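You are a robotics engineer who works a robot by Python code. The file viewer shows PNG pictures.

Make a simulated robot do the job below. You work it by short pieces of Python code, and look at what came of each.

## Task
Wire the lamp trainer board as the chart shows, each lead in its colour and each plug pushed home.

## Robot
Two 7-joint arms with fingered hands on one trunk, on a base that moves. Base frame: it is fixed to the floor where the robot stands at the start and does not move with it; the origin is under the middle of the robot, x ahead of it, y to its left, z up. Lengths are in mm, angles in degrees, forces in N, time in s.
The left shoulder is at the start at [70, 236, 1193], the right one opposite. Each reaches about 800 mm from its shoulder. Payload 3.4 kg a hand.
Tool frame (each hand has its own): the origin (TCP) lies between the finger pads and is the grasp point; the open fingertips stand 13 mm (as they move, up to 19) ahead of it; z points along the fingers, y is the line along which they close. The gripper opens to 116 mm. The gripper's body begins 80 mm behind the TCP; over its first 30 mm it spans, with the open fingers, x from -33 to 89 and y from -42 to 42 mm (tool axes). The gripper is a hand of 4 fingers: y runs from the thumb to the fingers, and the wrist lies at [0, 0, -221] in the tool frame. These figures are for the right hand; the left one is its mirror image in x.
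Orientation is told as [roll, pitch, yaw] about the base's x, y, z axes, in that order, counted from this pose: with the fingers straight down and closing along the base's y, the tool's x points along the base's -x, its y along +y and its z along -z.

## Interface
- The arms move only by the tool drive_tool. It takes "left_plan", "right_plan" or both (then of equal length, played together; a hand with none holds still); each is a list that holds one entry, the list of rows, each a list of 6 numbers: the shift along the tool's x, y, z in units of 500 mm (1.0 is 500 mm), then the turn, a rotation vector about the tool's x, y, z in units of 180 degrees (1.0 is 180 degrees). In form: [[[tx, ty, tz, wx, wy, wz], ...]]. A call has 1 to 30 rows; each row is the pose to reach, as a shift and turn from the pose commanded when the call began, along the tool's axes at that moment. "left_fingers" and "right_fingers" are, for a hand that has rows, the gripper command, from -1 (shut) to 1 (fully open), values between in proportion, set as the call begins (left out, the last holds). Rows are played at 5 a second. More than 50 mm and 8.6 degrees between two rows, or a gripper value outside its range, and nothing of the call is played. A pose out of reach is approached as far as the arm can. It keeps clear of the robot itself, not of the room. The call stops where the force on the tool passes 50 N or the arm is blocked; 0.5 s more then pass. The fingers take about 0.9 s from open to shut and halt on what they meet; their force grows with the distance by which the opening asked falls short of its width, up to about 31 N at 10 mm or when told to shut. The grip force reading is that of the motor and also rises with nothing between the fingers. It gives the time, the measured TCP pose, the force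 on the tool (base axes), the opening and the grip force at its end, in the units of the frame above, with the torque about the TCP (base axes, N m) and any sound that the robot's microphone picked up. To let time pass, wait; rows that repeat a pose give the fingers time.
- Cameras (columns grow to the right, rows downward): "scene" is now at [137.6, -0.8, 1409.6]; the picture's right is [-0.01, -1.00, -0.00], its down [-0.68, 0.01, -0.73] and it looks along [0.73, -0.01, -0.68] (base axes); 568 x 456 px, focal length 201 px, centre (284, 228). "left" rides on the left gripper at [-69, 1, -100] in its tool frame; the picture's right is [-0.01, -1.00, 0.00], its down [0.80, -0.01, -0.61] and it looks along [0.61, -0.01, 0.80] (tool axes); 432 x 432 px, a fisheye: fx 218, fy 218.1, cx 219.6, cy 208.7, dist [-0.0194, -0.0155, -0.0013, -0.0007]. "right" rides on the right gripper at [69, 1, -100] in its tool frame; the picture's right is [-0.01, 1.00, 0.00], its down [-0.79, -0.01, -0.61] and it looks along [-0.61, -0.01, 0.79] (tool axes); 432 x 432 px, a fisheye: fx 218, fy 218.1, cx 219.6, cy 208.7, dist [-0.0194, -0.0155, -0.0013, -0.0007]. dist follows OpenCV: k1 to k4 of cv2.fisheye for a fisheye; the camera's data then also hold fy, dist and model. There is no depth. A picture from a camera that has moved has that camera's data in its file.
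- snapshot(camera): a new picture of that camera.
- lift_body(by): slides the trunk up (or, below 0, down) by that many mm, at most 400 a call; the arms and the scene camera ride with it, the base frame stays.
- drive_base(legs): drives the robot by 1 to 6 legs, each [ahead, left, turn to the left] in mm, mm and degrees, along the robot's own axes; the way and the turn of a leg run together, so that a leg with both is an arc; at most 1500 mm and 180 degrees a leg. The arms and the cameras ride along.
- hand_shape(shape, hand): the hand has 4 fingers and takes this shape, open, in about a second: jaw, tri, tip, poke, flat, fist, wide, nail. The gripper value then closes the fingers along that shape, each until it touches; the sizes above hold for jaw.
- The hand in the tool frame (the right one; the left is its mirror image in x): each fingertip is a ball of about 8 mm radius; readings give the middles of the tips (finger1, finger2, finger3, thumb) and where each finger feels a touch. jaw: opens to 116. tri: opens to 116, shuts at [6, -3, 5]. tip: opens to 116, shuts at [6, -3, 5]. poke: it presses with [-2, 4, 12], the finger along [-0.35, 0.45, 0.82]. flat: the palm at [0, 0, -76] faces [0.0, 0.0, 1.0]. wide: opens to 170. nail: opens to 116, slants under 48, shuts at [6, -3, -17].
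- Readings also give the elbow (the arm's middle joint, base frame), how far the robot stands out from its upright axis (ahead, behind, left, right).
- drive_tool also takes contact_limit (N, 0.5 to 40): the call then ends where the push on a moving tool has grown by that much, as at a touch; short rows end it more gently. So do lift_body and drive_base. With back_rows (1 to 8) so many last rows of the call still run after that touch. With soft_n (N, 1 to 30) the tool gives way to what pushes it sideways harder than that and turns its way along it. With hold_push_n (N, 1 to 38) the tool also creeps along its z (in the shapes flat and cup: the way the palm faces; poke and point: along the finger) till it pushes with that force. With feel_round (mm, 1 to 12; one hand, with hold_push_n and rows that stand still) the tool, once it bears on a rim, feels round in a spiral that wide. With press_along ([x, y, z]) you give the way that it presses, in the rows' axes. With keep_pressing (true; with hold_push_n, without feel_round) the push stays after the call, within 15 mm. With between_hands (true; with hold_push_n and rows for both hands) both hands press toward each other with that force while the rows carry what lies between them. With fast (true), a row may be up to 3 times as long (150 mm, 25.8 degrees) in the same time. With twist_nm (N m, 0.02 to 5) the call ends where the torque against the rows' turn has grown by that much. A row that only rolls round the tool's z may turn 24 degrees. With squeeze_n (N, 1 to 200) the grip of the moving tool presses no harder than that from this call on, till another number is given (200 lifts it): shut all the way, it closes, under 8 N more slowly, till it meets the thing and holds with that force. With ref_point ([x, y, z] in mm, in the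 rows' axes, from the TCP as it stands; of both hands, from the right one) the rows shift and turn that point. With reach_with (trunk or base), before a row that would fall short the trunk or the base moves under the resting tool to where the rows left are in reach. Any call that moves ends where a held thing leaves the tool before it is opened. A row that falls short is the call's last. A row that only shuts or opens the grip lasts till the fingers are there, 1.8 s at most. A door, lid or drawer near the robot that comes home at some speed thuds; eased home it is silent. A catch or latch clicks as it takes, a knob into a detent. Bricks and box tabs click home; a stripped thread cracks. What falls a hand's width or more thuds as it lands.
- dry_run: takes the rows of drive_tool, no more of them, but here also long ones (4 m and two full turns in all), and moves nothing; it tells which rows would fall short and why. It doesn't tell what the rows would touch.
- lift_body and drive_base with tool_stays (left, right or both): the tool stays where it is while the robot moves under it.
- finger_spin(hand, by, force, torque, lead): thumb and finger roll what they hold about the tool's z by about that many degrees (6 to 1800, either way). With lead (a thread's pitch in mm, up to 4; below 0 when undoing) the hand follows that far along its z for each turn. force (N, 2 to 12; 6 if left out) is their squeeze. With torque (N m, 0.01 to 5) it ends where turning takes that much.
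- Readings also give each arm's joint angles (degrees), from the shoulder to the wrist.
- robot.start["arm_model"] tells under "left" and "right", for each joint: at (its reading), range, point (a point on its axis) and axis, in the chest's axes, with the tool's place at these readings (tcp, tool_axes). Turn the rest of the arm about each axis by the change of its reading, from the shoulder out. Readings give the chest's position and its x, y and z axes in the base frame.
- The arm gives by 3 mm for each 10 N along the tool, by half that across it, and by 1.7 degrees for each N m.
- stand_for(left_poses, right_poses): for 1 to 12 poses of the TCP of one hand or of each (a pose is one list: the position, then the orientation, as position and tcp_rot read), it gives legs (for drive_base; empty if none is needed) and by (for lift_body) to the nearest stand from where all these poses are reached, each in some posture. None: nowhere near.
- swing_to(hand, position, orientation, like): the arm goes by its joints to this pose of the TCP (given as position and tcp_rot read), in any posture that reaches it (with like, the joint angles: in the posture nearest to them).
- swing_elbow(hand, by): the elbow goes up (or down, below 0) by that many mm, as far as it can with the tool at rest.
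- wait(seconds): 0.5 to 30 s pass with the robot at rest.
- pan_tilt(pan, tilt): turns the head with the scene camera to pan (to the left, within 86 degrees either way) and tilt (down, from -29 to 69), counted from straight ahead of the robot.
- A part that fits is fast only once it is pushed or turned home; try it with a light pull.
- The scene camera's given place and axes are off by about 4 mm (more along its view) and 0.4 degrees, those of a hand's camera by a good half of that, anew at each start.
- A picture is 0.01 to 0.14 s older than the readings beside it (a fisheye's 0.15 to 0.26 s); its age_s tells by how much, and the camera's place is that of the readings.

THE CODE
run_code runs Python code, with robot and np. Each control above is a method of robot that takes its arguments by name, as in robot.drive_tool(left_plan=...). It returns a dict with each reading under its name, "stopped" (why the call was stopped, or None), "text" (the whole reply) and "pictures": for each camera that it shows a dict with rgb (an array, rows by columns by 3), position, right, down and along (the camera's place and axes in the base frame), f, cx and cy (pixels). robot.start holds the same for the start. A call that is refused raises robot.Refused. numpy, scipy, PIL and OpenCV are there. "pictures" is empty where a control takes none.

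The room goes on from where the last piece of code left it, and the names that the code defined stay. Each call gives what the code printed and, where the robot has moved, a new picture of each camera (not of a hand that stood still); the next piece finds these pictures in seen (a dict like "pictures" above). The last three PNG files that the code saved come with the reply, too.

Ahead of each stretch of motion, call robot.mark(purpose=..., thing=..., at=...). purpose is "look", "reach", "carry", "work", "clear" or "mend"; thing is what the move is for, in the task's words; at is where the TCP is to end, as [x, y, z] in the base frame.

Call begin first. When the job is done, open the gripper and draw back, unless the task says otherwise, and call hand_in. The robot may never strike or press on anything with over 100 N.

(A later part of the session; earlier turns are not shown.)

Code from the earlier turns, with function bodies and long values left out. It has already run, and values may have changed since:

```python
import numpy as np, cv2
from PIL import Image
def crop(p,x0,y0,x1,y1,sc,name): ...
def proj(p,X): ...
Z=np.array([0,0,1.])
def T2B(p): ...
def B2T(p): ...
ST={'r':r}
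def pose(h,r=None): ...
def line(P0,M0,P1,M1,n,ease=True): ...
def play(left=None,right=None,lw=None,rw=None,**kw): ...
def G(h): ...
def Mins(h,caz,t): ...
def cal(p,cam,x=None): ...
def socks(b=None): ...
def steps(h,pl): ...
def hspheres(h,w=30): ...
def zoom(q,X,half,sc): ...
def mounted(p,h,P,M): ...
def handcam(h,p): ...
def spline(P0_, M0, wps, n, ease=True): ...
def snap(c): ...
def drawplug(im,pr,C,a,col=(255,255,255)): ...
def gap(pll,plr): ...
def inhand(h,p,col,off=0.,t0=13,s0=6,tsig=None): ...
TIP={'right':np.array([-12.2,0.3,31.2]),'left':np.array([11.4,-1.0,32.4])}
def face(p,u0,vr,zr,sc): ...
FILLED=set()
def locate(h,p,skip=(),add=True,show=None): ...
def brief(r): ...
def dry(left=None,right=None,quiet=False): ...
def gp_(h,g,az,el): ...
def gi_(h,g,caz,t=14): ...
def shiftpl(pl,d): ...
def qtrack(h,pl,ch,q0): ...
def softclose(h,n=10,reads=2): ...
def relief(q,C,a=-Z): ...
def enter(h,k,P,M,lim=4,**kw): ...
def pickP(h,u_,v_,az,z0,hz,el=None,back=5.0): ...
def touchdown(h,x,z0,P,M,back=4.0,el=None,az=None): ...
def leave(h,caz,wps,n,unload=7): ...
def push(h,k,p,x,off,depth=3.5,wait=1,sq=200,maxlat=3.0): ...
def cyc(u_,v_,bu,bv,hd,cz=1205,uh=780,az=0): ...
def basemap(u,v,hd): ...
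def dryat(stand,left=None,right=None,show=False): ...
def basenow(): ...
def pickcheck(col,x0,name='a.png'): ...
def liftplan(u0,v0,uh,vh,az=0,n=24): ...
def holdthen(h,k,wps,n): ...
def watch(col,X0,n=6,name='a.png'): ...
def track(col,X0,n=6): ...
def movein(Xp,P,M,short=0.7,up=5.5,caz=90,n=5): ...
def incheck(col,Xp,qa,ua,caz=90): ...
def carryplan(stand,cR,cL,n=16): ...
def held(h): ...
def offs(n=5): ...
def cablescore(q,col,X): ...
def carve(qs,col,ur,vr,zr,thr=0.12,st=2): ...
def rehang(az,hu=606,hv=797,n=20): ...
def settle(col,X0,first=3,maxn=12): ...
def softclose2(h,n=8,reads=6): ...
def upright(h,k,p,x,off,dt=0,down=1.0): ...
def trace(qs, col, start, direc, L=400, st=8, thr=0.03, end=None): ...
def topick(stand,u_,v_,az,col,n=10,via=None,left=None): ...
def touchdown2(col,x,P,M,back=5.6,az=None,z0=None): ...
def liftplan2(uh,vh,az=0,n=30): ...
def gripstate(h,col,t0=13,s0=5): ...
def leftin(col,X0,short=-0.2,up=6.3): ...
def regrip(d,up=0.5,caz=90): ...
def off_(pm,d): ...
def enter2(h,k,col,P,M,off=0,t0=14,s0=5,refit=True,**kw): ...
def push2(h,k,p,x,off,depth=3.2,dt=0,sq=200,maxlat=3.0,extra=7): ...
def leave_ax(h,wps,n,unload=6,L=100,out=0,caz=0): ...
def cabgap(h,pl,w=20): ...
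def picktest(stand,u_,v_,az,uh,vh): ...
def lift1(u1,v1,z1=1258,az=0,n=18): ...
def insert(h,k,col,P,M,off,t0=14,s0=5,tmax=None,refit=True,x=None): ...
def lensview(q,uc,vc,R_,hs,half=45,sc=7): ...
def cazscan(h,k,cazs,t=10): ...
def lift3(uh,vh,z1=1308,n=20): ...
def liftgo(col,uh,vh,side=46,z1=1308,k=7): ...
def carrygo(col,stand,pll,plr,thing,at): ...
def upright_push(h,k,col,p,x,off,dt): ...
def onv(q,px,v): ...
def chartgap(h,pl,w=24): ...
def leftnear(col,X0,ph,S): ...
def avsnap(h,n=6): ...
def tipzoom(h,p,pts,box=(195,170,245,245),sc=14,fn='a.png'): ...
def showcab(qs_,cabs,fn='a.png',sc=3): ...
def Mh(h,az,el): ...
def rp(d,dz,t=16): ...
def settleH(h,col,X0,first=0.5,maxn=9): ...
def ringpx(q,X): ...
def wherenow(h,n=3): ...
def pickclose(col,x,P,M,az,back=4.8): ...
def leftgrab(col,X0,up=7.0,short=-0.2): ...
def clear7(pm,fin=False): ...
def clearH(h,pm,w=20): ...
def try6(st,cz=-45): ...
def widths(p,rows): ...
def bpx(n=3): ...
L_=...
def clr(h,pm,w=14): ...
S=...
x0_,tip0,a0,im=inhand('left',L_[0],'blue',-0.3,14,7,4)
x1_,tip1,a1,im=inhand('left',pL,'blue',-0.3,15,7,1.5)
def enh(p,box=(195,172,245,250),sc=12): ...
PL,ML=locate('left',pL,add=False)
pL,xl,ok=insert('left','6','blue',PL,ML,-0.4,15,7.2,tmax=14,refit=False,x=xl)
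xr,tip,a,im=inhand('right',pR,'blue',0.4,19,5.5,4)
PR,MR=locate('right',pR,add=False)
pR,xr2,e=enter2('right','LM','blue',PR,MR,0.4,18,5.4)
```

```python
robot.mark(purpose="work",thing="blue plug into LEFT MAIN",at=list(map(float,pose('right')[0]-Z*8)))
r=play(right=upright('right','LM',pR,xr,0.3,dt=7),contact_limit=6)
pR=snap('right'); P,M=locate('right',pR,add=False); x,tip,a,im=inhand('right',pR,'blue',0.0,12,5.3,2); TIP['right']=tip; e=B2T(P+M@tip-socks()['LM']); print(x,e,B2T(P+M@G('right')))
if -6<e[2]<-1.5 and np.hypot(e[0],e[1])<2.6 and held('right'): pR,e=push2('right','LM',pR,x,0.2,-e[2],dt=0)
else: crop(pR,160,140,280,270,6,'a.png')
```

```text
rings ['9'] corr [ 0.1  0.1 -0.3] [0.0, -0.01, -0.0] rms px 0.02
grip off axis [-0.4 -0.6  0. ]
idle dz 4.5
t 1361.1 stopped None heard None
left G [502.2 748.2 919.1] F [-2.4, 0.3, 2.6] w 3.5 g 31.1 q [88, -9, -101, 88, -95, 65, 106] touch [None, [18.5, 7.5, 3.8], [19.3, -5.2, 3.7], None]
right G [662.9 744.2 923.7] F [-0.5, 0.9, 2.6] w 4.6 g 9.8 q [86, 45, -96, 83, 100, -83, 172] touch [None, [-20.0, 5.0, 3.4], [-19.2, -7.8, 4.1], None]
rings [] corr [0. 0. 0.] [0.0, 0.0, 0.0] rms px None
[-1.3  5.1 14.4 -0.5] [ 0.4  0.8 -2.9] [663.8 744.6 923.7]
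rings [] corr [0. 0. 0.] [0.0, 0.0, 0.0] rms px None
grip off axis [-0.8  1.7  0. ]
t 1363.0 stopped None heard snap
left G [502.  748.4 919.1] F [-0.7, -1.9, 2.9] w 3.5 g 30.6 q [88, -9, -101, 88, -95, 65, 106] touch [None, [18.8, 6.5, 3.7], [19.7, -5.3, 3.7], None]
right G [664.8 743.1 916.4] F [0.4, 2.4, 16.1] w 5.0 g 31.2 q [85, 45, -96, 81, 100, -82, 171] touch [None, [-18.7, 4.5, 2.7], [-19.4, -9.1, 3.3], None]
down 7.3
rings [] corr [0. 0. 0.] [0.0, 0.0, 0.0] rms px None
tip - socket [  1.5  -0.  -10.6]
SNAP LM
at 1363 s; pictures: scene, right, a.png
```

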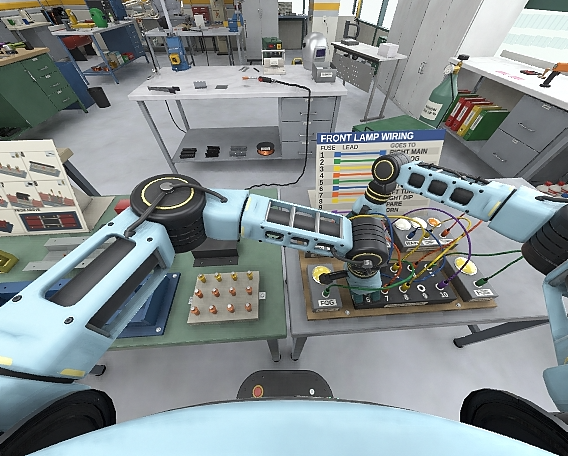

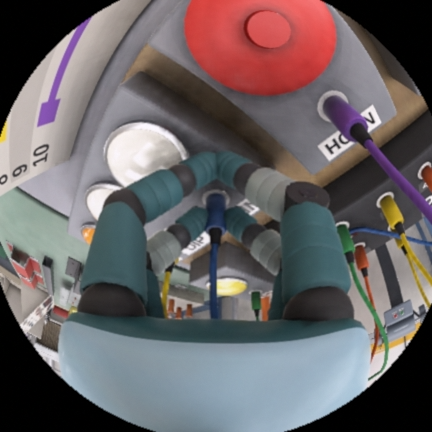

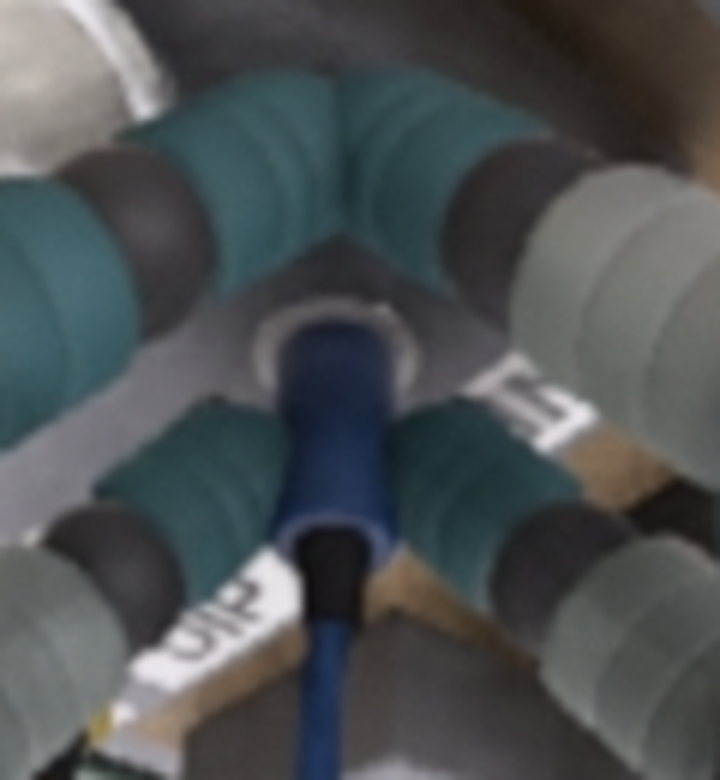

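```python
PLn,MLn=pose('left'); PRn,MRn=pose('right')
def clr2(h,pm,w):
    o=cabgap(h,[pm],w); k=min(o,key=lambda k:o[k][0]); return k[0]+str(o[k][0])
DZ=(5,12,22,36,52,70,90,112,135,160)
for du,dv in((0,10),(6,10),(10,10),(10,20),(14,14)):
    print(du,dv,[clr2('left',(PLn+T2B([du*min(1,max(0,z-12)/35),dv*min(1,max(0,z-5)/35),z]),MLn),19) for z in DZ])
gR=PRn+MRn@G('right')
def rpose(du,dv,dz,t): 
    M=Mins('right',-49,t); return gR+T2B([du,dv,dz])-M@G('right'),M
wpR=[rpose(*a) for a in((1,-1,5,8),(3,-3,12,9),(9,-8,22,11),(18,-14,36,13),(27,-18,52,15),(34,-20,70,16),(38,-22,90,16),(41,-24,112,16),(44,-26,135,16),(46,-28,160,16))]
print([clr2('right',pm,19) for pm in wpR], dry(None,wpR))
```

```text
0 10 ['g5', 'g-1', 'g-7', 'g1', 'g-8', 'g-2', 'g6', 'g18', 'o25', 'o30']
6 10 ['g5', 'g-1', 'g-5', 'g4', 'g-5', 'g1', 'g11', 'o18', 'o21', 'o25']
10 10 ['g5', 'g-1', 'g-4', 'g5', 'g-2', 'g4', 'g15', 'o15', 'o19', 'o23']
10 20 ['g5', 'g-2', 'g-6', 'g1', 'g-8', 'g5', 'g12', 'g23', 'o26', 'o29']
14 14 ['g5', 'g-2', 'g-4', 'g4', 'g-1', 'g7', 'g17', 'o16', 'o19', 'o23']
['y-9', 'y-9', 'y-1', 'y12', 'y16', 'y21', 'y18', 'y20', 'y22', 'y33'] True
at 1363 s; pictures: scene
```

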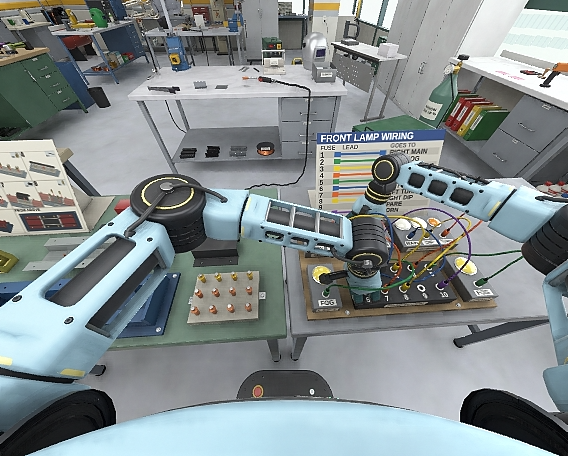

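```python
robot.mark(purpose="clear",thing="blue lead",at=list(map(float,wpR[-1][0])))
r=play(right=[rpose(0,0,3,10),rpose(0,0,4.5,7.5)],right_fingers=-1,squeeze_n=3)
PRn,MRn=pose('right'); PLn,MLn=pose('left'); gR=PRn+MRn@G('right')
r=play(left=[(PLn+Z*z,MLn) for z in(1.5,3,4)],right=[(PRn+Z*z,MRn) for z in(2,3.5,4.5)],lw=19,rw=18)
print(r.get('heard'))
wpR=[rpose(*a) for a in((3,-3,12,9),(9,-8,22,11),(18,-14,36,13),(27,-18,52,15),(34,-20,70,16),(38,-22,90,16),(41,-24,112,16),(44,-26,135,16),(46,-28,160,16))]
wpL=[(PLn+T2B([11*min(1,max(0,z-10)/30),11*min(1,max(0,z-5)/35)+max(0,z-70)*0.25,z]),MLn) for z in DZ[1:]]
if not r.get('heard') and r[ 'left_touch'] is not None or True:
    r=play(left=wpL,right=wpR,contact_limit=3)
S=snap('scene'); Image.fromarray(S['rgb'][150:350,280:560]).resize((1260,900),Image.LANCZOS).save('b.png')
```

```text
t 1363.9 stopped None heard None
left G [502.1 748.4 918.9] F [-2.0, 1.5, 4.3] w 3.5 g 30.6 q [87, -9, -101, 88, -97, 65, 106] touch [None, [18.7, 6.6, 3.2], [18.8, -6.2, 3.4], None]
right G [665.3 744.4 915.8] F [0.1, 1.3, 5.7] w 5.0 g 4.7 q [101, 41, -120, 84, 110, -70, 172] touch [None, [-19.6, 6.3, 3.0], [-19.1, -7.6, 4.7], None]
t 1365.3 stopped None heard None
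left G [504.3 748.5 921.4] F [0.8, -0.8, 0.5] w 19.7 g 0.0 q [87, -9, -101, 88, -96, 65, 106] touch None
right G [665.9 742.9 918.9] F [-1.2, -0.6, 0.9] w 16.9 g 0.0 q [102, 41, -120, 85, 109, -70, 172] touch [None, None, None, [19.4, -17.7, 14.0]]
None
Traceback (most recent call last):
  File "code308", line 8, in <module>
    if not r.get('heard') and r[ 'left_touch'] is not None or True:
                              ~^^^^^^^^^^^^^^^
KeyError: 'left_touch'
at 1365 s; pictures: scene, right, left
```

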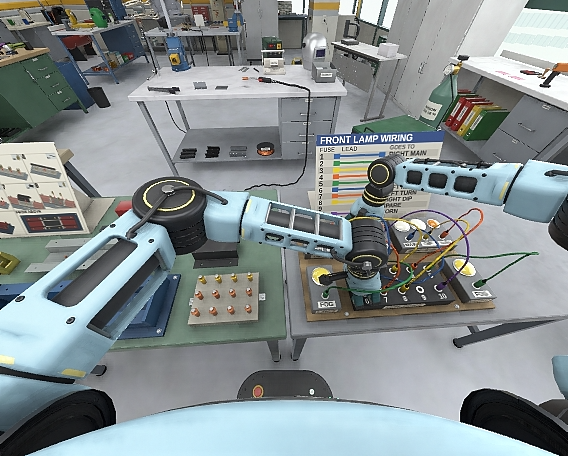

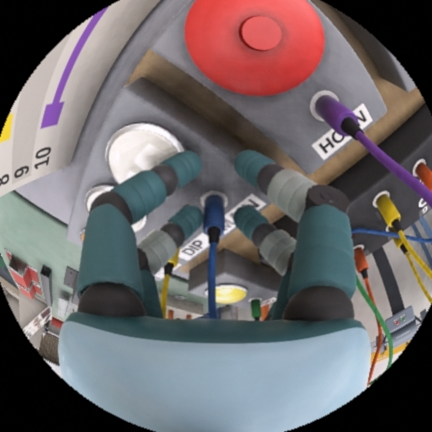

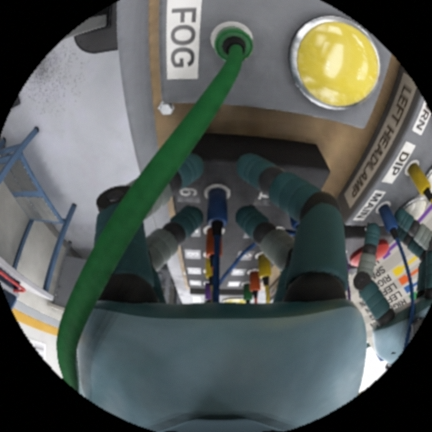

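```python
if dry(wpL,wpR): r=play(left=wpL,right=wpR,contact_limit=3)
S=snap('scene'); Image.fromarray(S['rgb'][150:350,280:560]).resize((1260,900),Image.LANCZOS).save('b.png')
```

```text
t 1370.8 stopped stopped in row 8 (left hand): the force on the tool changed by as much as was asked; the commanded pose now lies on the row's line, as far along as the tool got heard None
left G [ 513.   768.4 1025.1] F [1.6, -0.2, -0.5] w 18.9 g 0.1 q [96, -3, -90, 94, -88, 75, 105] touch None
right G [ 704.2  721.7 1023.1] F [0.1, 0.0, 0.0] w 16.9 g 0.1 q [105, 36, -113, 63, 122, -89, 158] touch None
at 1371 s; pictures: scene, right, left, b.png
```

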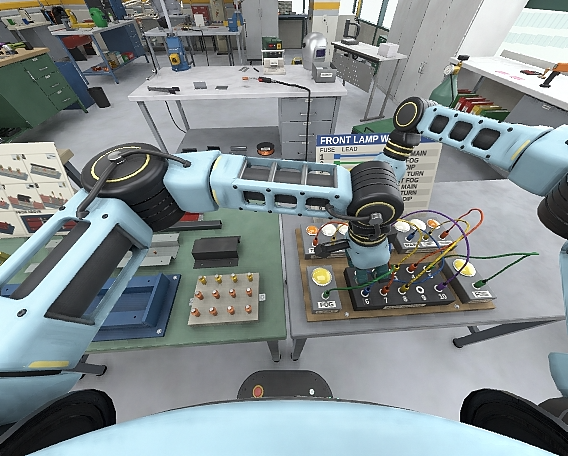

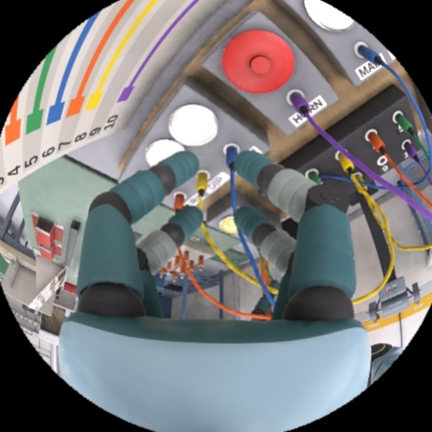

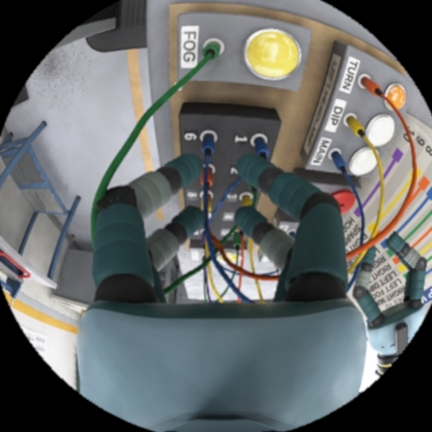

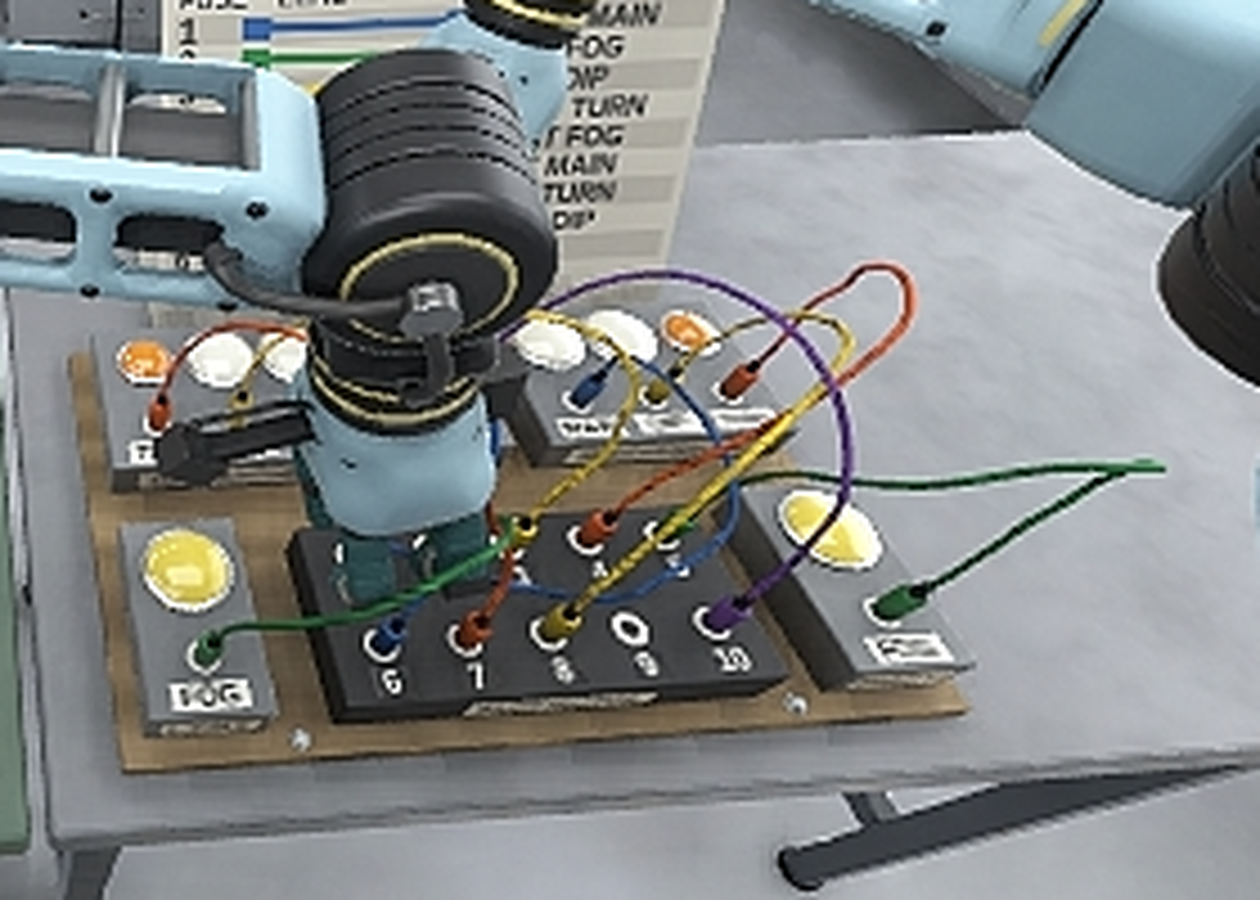

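```python
S=avsnap('scene',6); pl_=avsnap('left',4); qs=cal(S,'scene'); ql,P,M=handcam('left',pl_)
Image.fromarray(S['rgb'][235:315,310:420]).resize((1320,960),Image.LANCZOS).save('b.png')
cg=trace([ql,qs],'green',[502,853,934],[0,0,1],L=200); print(np.round(cg[::2]).astype(int).tolist())
c_,rad=hspheres('left',19); print([ (np.round(B2T(P+M@c)).astype(int).tolist(),int(r_)) for c,r_ in zip(c_,rad) if B2T(P+M@c)[0]<500])
Image.fromarray(pl_['rgb']).resize((1000,1000),Image.LANCZOS).save('a.png')
print(ST['r'].get('left_touch'))
```

```text
[[502, 853, 934], [497, 849, 949], [492, 845, 963], [487, 842, 978], [480, 838, 992], [474, 835, 1006], [469, 830, 1021], [463, 825, 1035], [459, 822, 1050], [458, 815, 1064], [458, 806, 1077], [459, 796, 1090], [459, 786, 1102]]
[([493, 804, 1016], 8), ([483, 809, 1038], 9), ([470, 814, 1062], 11), ([479, 823, 1094], 12), ([495, 767, 1025], 8), ([485, 772, 1048], 9), ([473, 778, 1072], 11), ([481, 787, 1104], 12)]
None
at 1371 s; pictures: b.png, a.png
```

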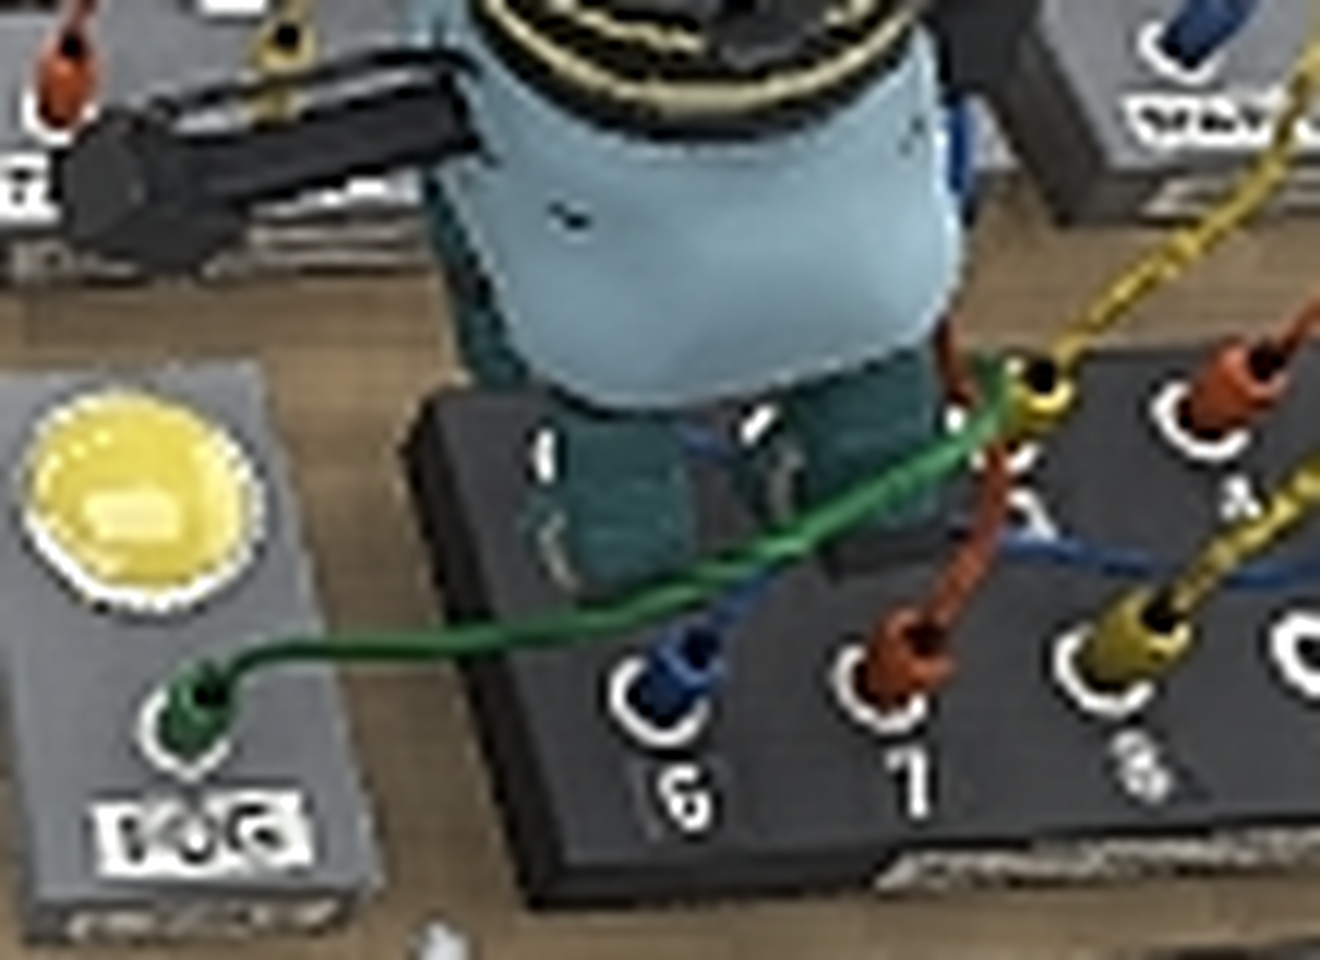

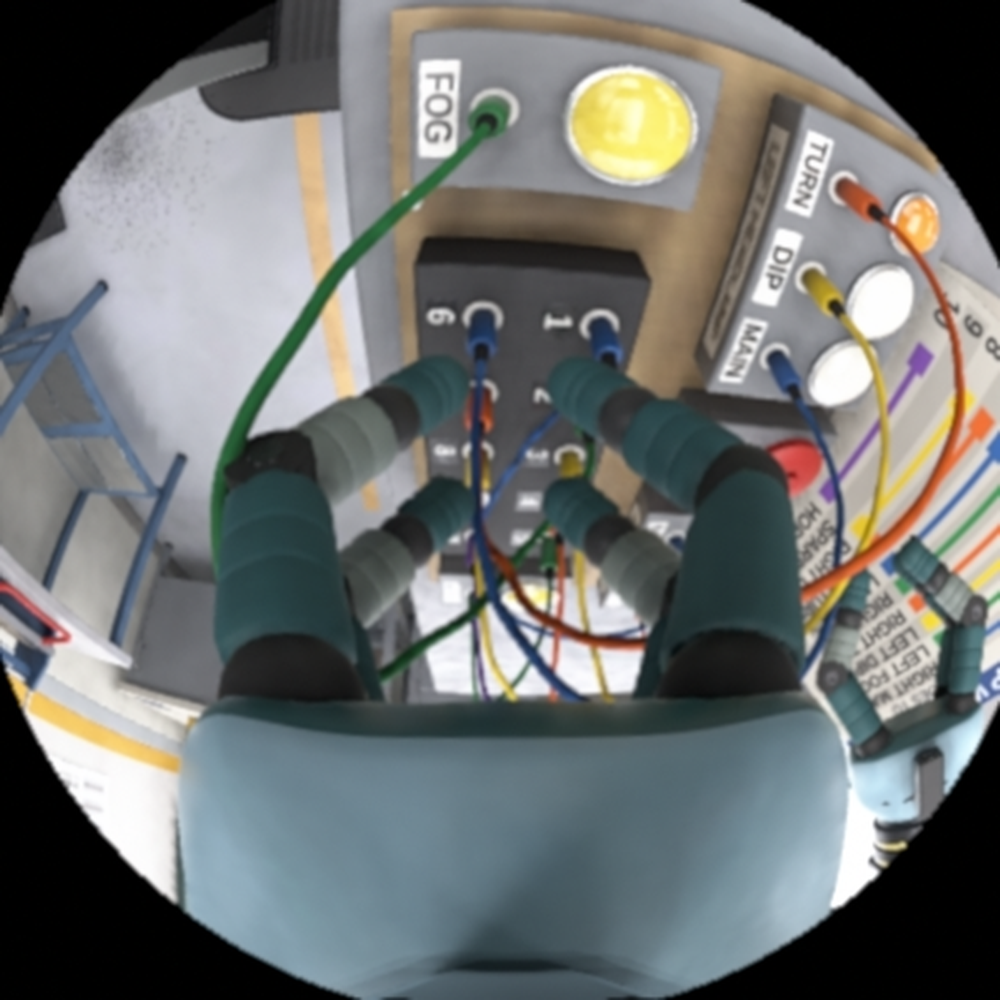

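```python
P,M=pose('left'); pl=[(P+T2B(d),M) for d in([3,0,-7],[8,3,-15],[15,11,-21],[22,21,-23],[26,30,-23])]
print([cabgap('left',[pm],19)['orange7'][0] for pm in pl])
robot.mark(purpose="mend",thing="green lead caught on the left hand",at=list(map(float,pl[-1][0])))
r=play(left=pl,contact_limit=4)
S=avsnap('scene',4); pl_=avsnap('left',3); qs=cal(S,'scene'); ql,P,M=handcam('left',pl_)
Image.fromarray(S['rgb'][225:315,300:420]).resize((1200,900),Image.LANCZOS).save('b.png'); Image.fromarray(pl_['rgb']).resize((900,900),Image.LANCZOS).save('a.png')
cg=trace([ql,qs],'green',[502,853,934],[0,0,1],L=260); print(np.round(cg[::2]).astype(int).tolist())
print([ (np.round(B2T(P+M@c)).astype(int).tolist(),int(r_)) for c,r_ in zip(c_,rad) if B2T(P+M@c)[0]<515])
```

```text
[19, 19, 23, 24, 27]
t 1373.4 stopped None heard None
left G [ 538.8  797.2 1002.8] F [-0.5, 0.4, 0.4] w 19.4 g 0.0 q [94, 3, -92, 97, -89, 73, 101] touch None
right G [ 704.3  722.1 1022.9] F [-0.1, -0.8, -0.9] w 16.9 g 0.0 q [105, 36, -113, 63, 122, -89, 158] touch None
[[502, 853, 934], [498, 850, 949], [494, 847, 964], [488, 843, 979], [481, 840, 992], [472, 833, 1004], [465, 824, 1015], [460, 815, 1027], [453, 808, 1040], [450, 799, 1052], [450, 787, 1064], [452, 778, 1077], [455, 770, 1090], [455, 762, 1104], [457, 762, 1119], [457, 772, 1132], [453, 782, 1144]]
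[([509, 838, 1016], 9), ([496, 844, 1040], 11), ([505, 853, 1072], 12), ([511, 802, 1026], 9), ([499, 807, 1050], 11), ([508, 816, 1082], 12)]
at 1373 s; pictures: scene, left, b.png, a.png
```

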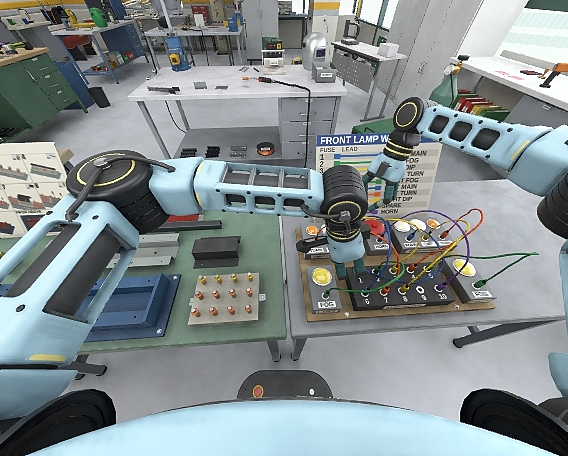

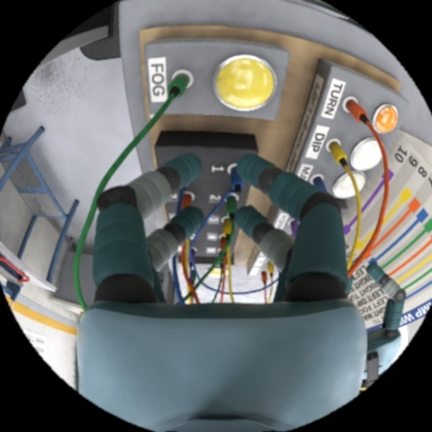

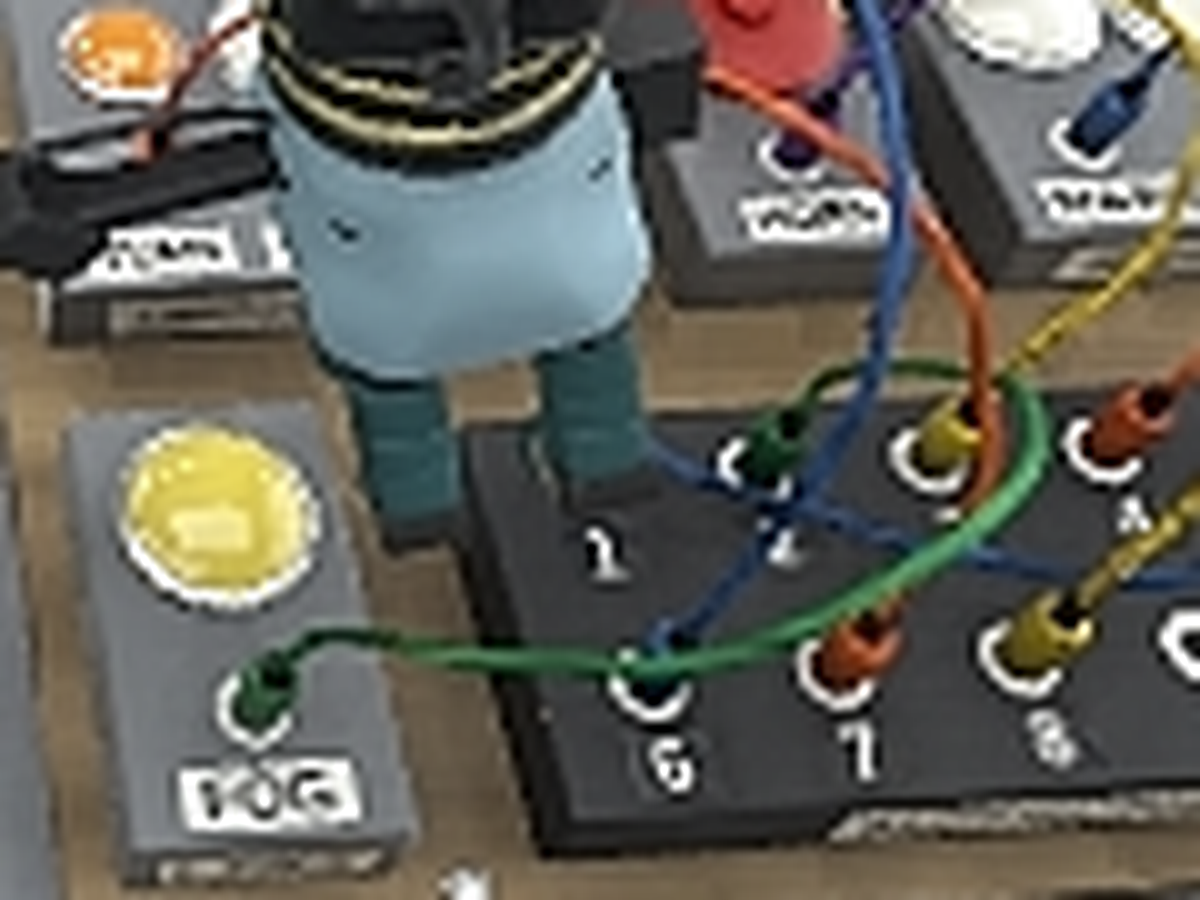

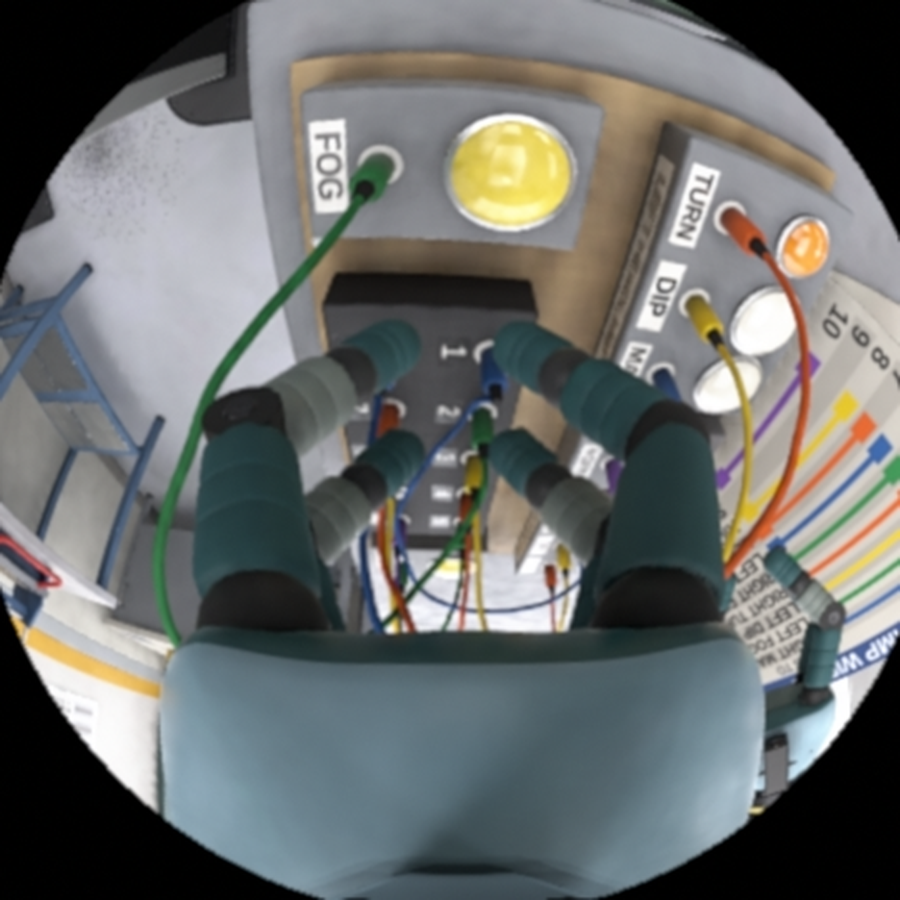

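```python
pll=spline(*pose('left'),[gi_('left',[540,822,1070],94,14),gi_('left',[535,870,1150],92,16)],9)
plr=spline(*pose('right'),[gi_('right',[712,716,1090],-47,16),gi_('right',[714,712,1165],-40,14)],9)
print([clr2('left',pm,20) for pm in pll],[clr2('right',pm,18) for pm in plr],min(gap(pll,plr)[0]))
if dry(pll,plr):
    robot.mark(purpose="clear",thing="the wired board",at=list(map(float,pll[-1][0])))
    r=play(left=pll,right=plr)
    S=avsnap('scene',6); pl_=avsnap('left',6); pr_=avsnap('right',6)
    Image.fromarray(S['rgb'][195:330,295:550]).resize((1530,810),Image.LANCZOS).save('b.png')
    Image.fromarray(np.hstack([pl_['rgb'][20:310,120:400],pr_['rgb'][0:290,130:410]])).resize((1680,870),Image.LANCZOS).save('a.png')
```

```text
['o29', 'o37', 'o45', 'o52', 'o65', 'o81', 'o97', 'o114', 'o129'] ['y20', 'y21', 'y28', 'y39', 'y53', 'y68', 'y82', 'y95', 'y107'] 144
t 1376.2 stopped None heard None
left G [ 535.9  871.  1150.6] F [-0.1, -0.2, 0.1] w 19.4 g 0.1 q [105, 17, -77, 105, -74, 87, 97] touch None
right G [ 716.1  711.4 1163.8] F [-0.6, -0.2, 0.1] w 16.9 g 0.1 q [113, 24, -106, 40, 120, -111, 144] touch None
at 1376 s; pictures: scene, right, left, b.png, a.png
```

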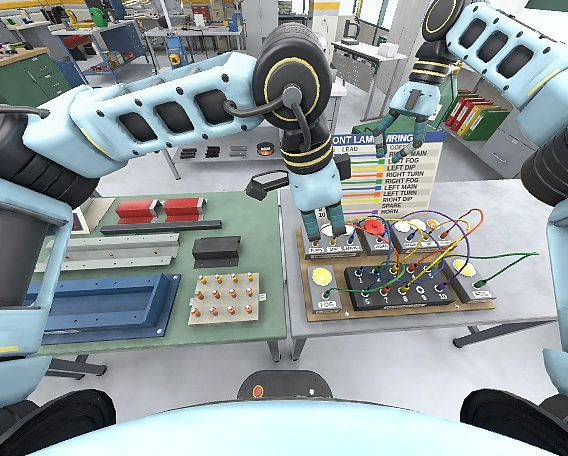

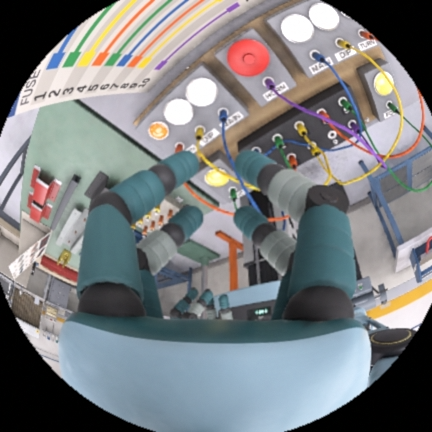

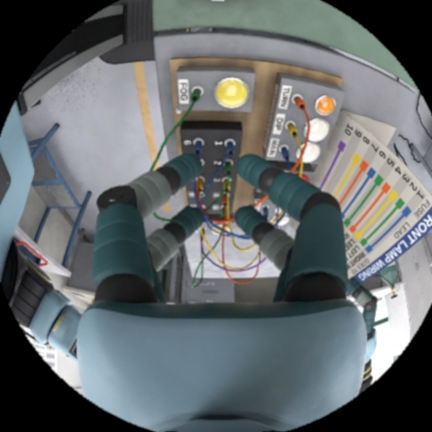

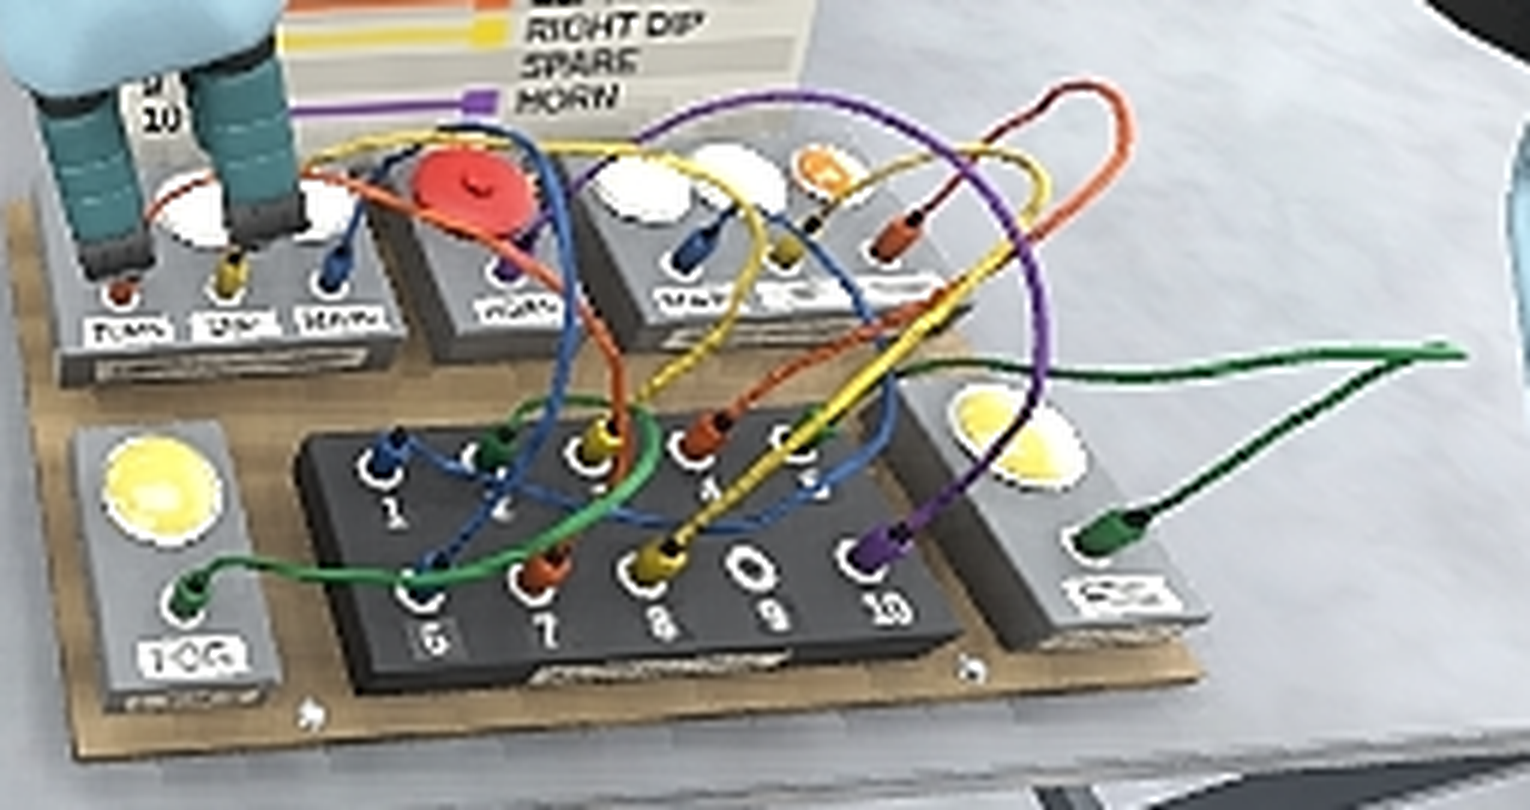

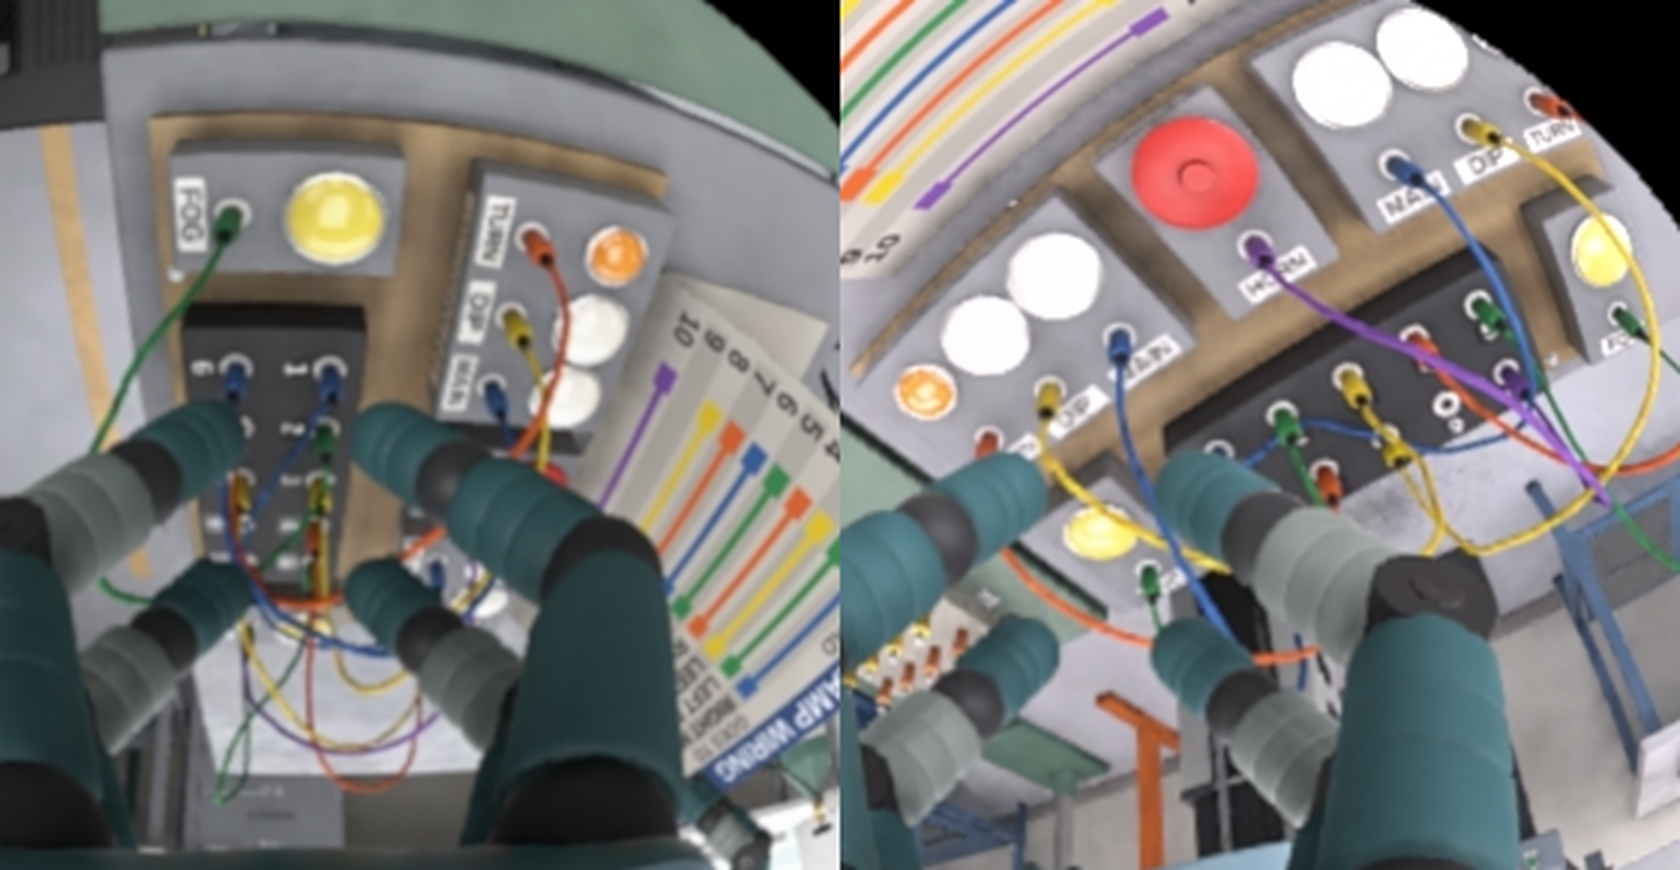

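```python
qs=cal(S,'scene'); ql,_,_=handcam('left',pl_); qr,_,_=handcam('right',pr_); sk=socks()
COL={'1':'blue','RM':'blue','6':'blue','LM':'blue','2':'green','LF':'green','5':'green','RF':'green','3':'yellow','LD':'yellow','8':'yellow','RD':'yellow','4':'orange','RT':'orange','7':'orange','LT':'orange','10':'purple','H':'purple'}
tiles=[]
for k,c in COL.items():
    col_=[]
    for q in (qr,ql,qs):
        C=sk[k]+Z*12.5; d=np.linalg.norm(C-q['position']); half=int(np.clip(30*q['f']/d,10,30))
        try:
            im,pr=zoom(q,C,half,8); drawplug(im,pr,C,-Z); im=cv2.resize(im,(200,200))
        except Exception as e: im=np.zeros((200,200,3),np.uint8)
        cv2.putText(im,k,(4,20),0,0.7,(255,0,255),2); col_.append(im)
    tiles.append(np.vstack(col_))
Image.fromarray(np.hstack(tiles[:9])).save('a.png'); Image.fromarray(np.hstack(tiles[9:])).save('b.png'); print(sorted(FILLED))
```

```text
['1', '10', '2', '3', '4', '5', '6', '7', '8', 'H', 'LD', 'LF', 'LM', 'LT', 'RD', 'RF', 'RM', 'RT']
at 1376 s; pictures: a.png, b.png
```

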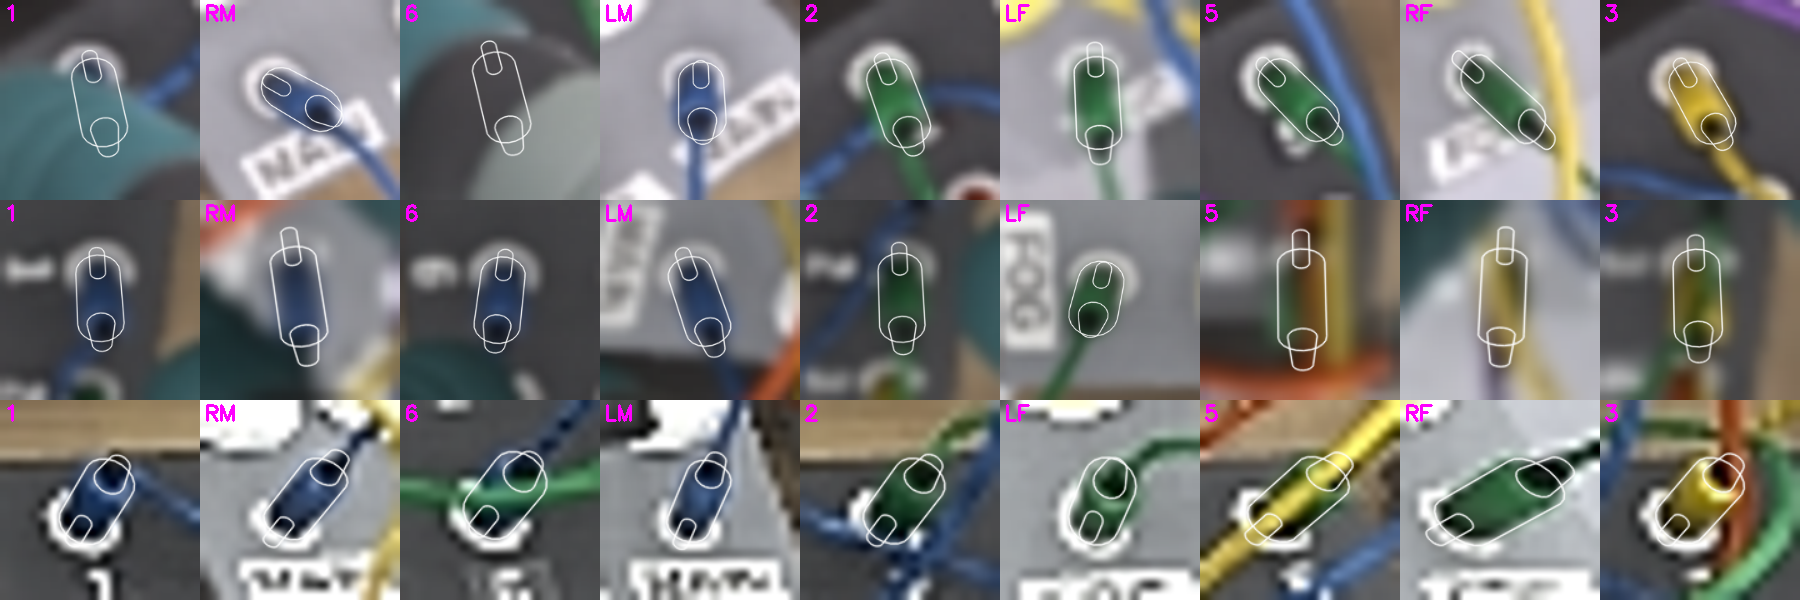

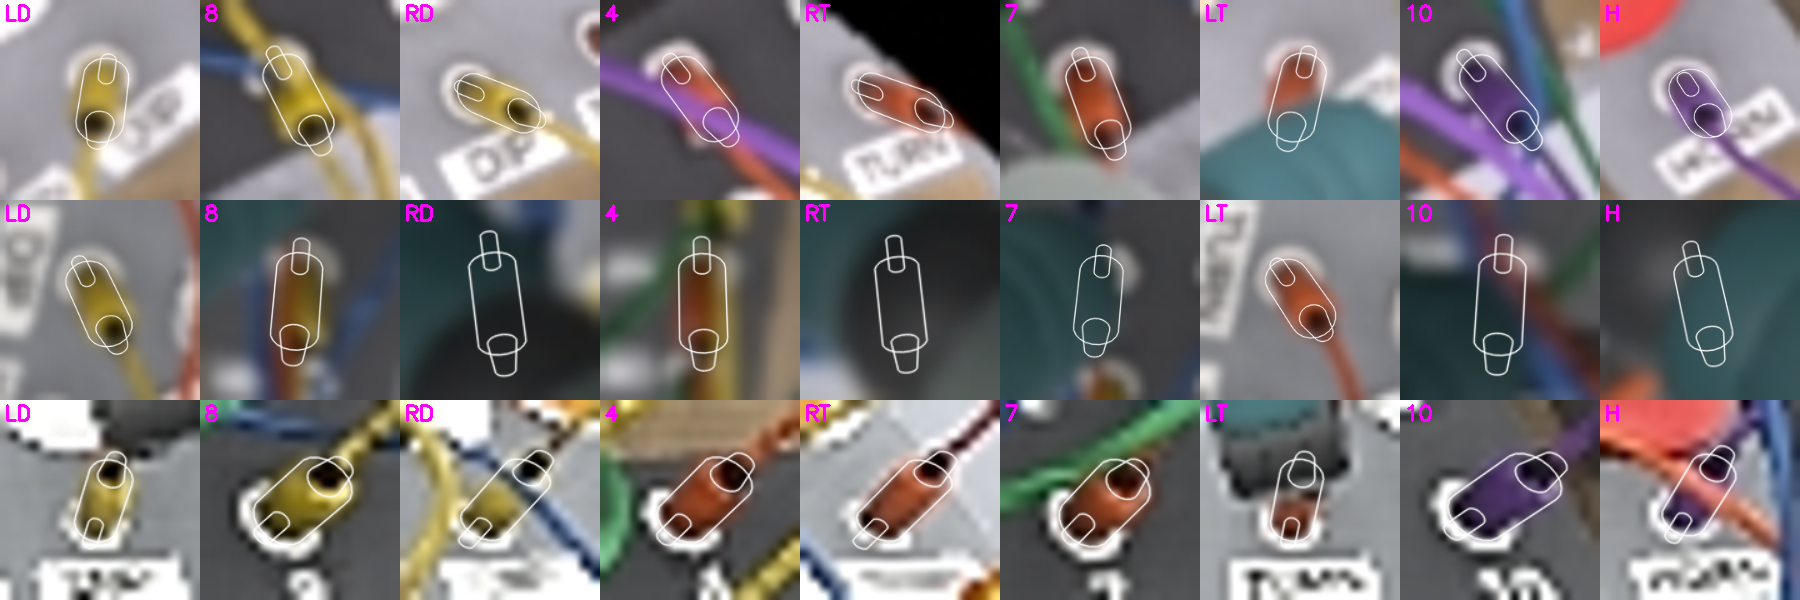

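```python
pll=line(*pose('left'),*gi_('left',[450,1040,1185],85,14),10); plr=line(*pose('right'),*gi_('right',[440,690,1205],-15,10),10)
print(steps('left',pll),steps('right',plr),min(gap(pll,plr)[0]),min(min(v) for v in cabgap('right',plr,80).values()))
if dry(pll,plr):
    robot.mark(purpose="clear",thing="the wired board",at=list(map(float,plr[-1][0])))
    r=play(left=pll,right=plr,left_fingers=1,right_fingers=1,squeeze_n=200)
    S=avsnap('scene',6); Image.fromarray(S['rgb'][120:335,285:555]).resize((1350,1075),Image.LANCZOS).save('b.png'); print(r.get('heard'))
```

```text
(np.float64(23.768675139365133), np.float64(0.9093356124160935)) (np.float64(34.20980183236079), np.float64(3.146635699644972)) 209 91
t 1378.8 stopped None heard None
left G [ 450.3 1040.4 1184.1] F [-1.2, 0.0, 0.3] w 116.0 g 0.1 q [104, 51, -60, 134, -54, 97, 91] touch None
right G [ 438.6  688.1 1205. ] F [1.0, -0.8, -0.3] w 116.1 g 0.0 q [146, 72, -109, 120, 133, -116, 157] touch None
None
at 1379 s; pictures: scene, right, left, b.png
```

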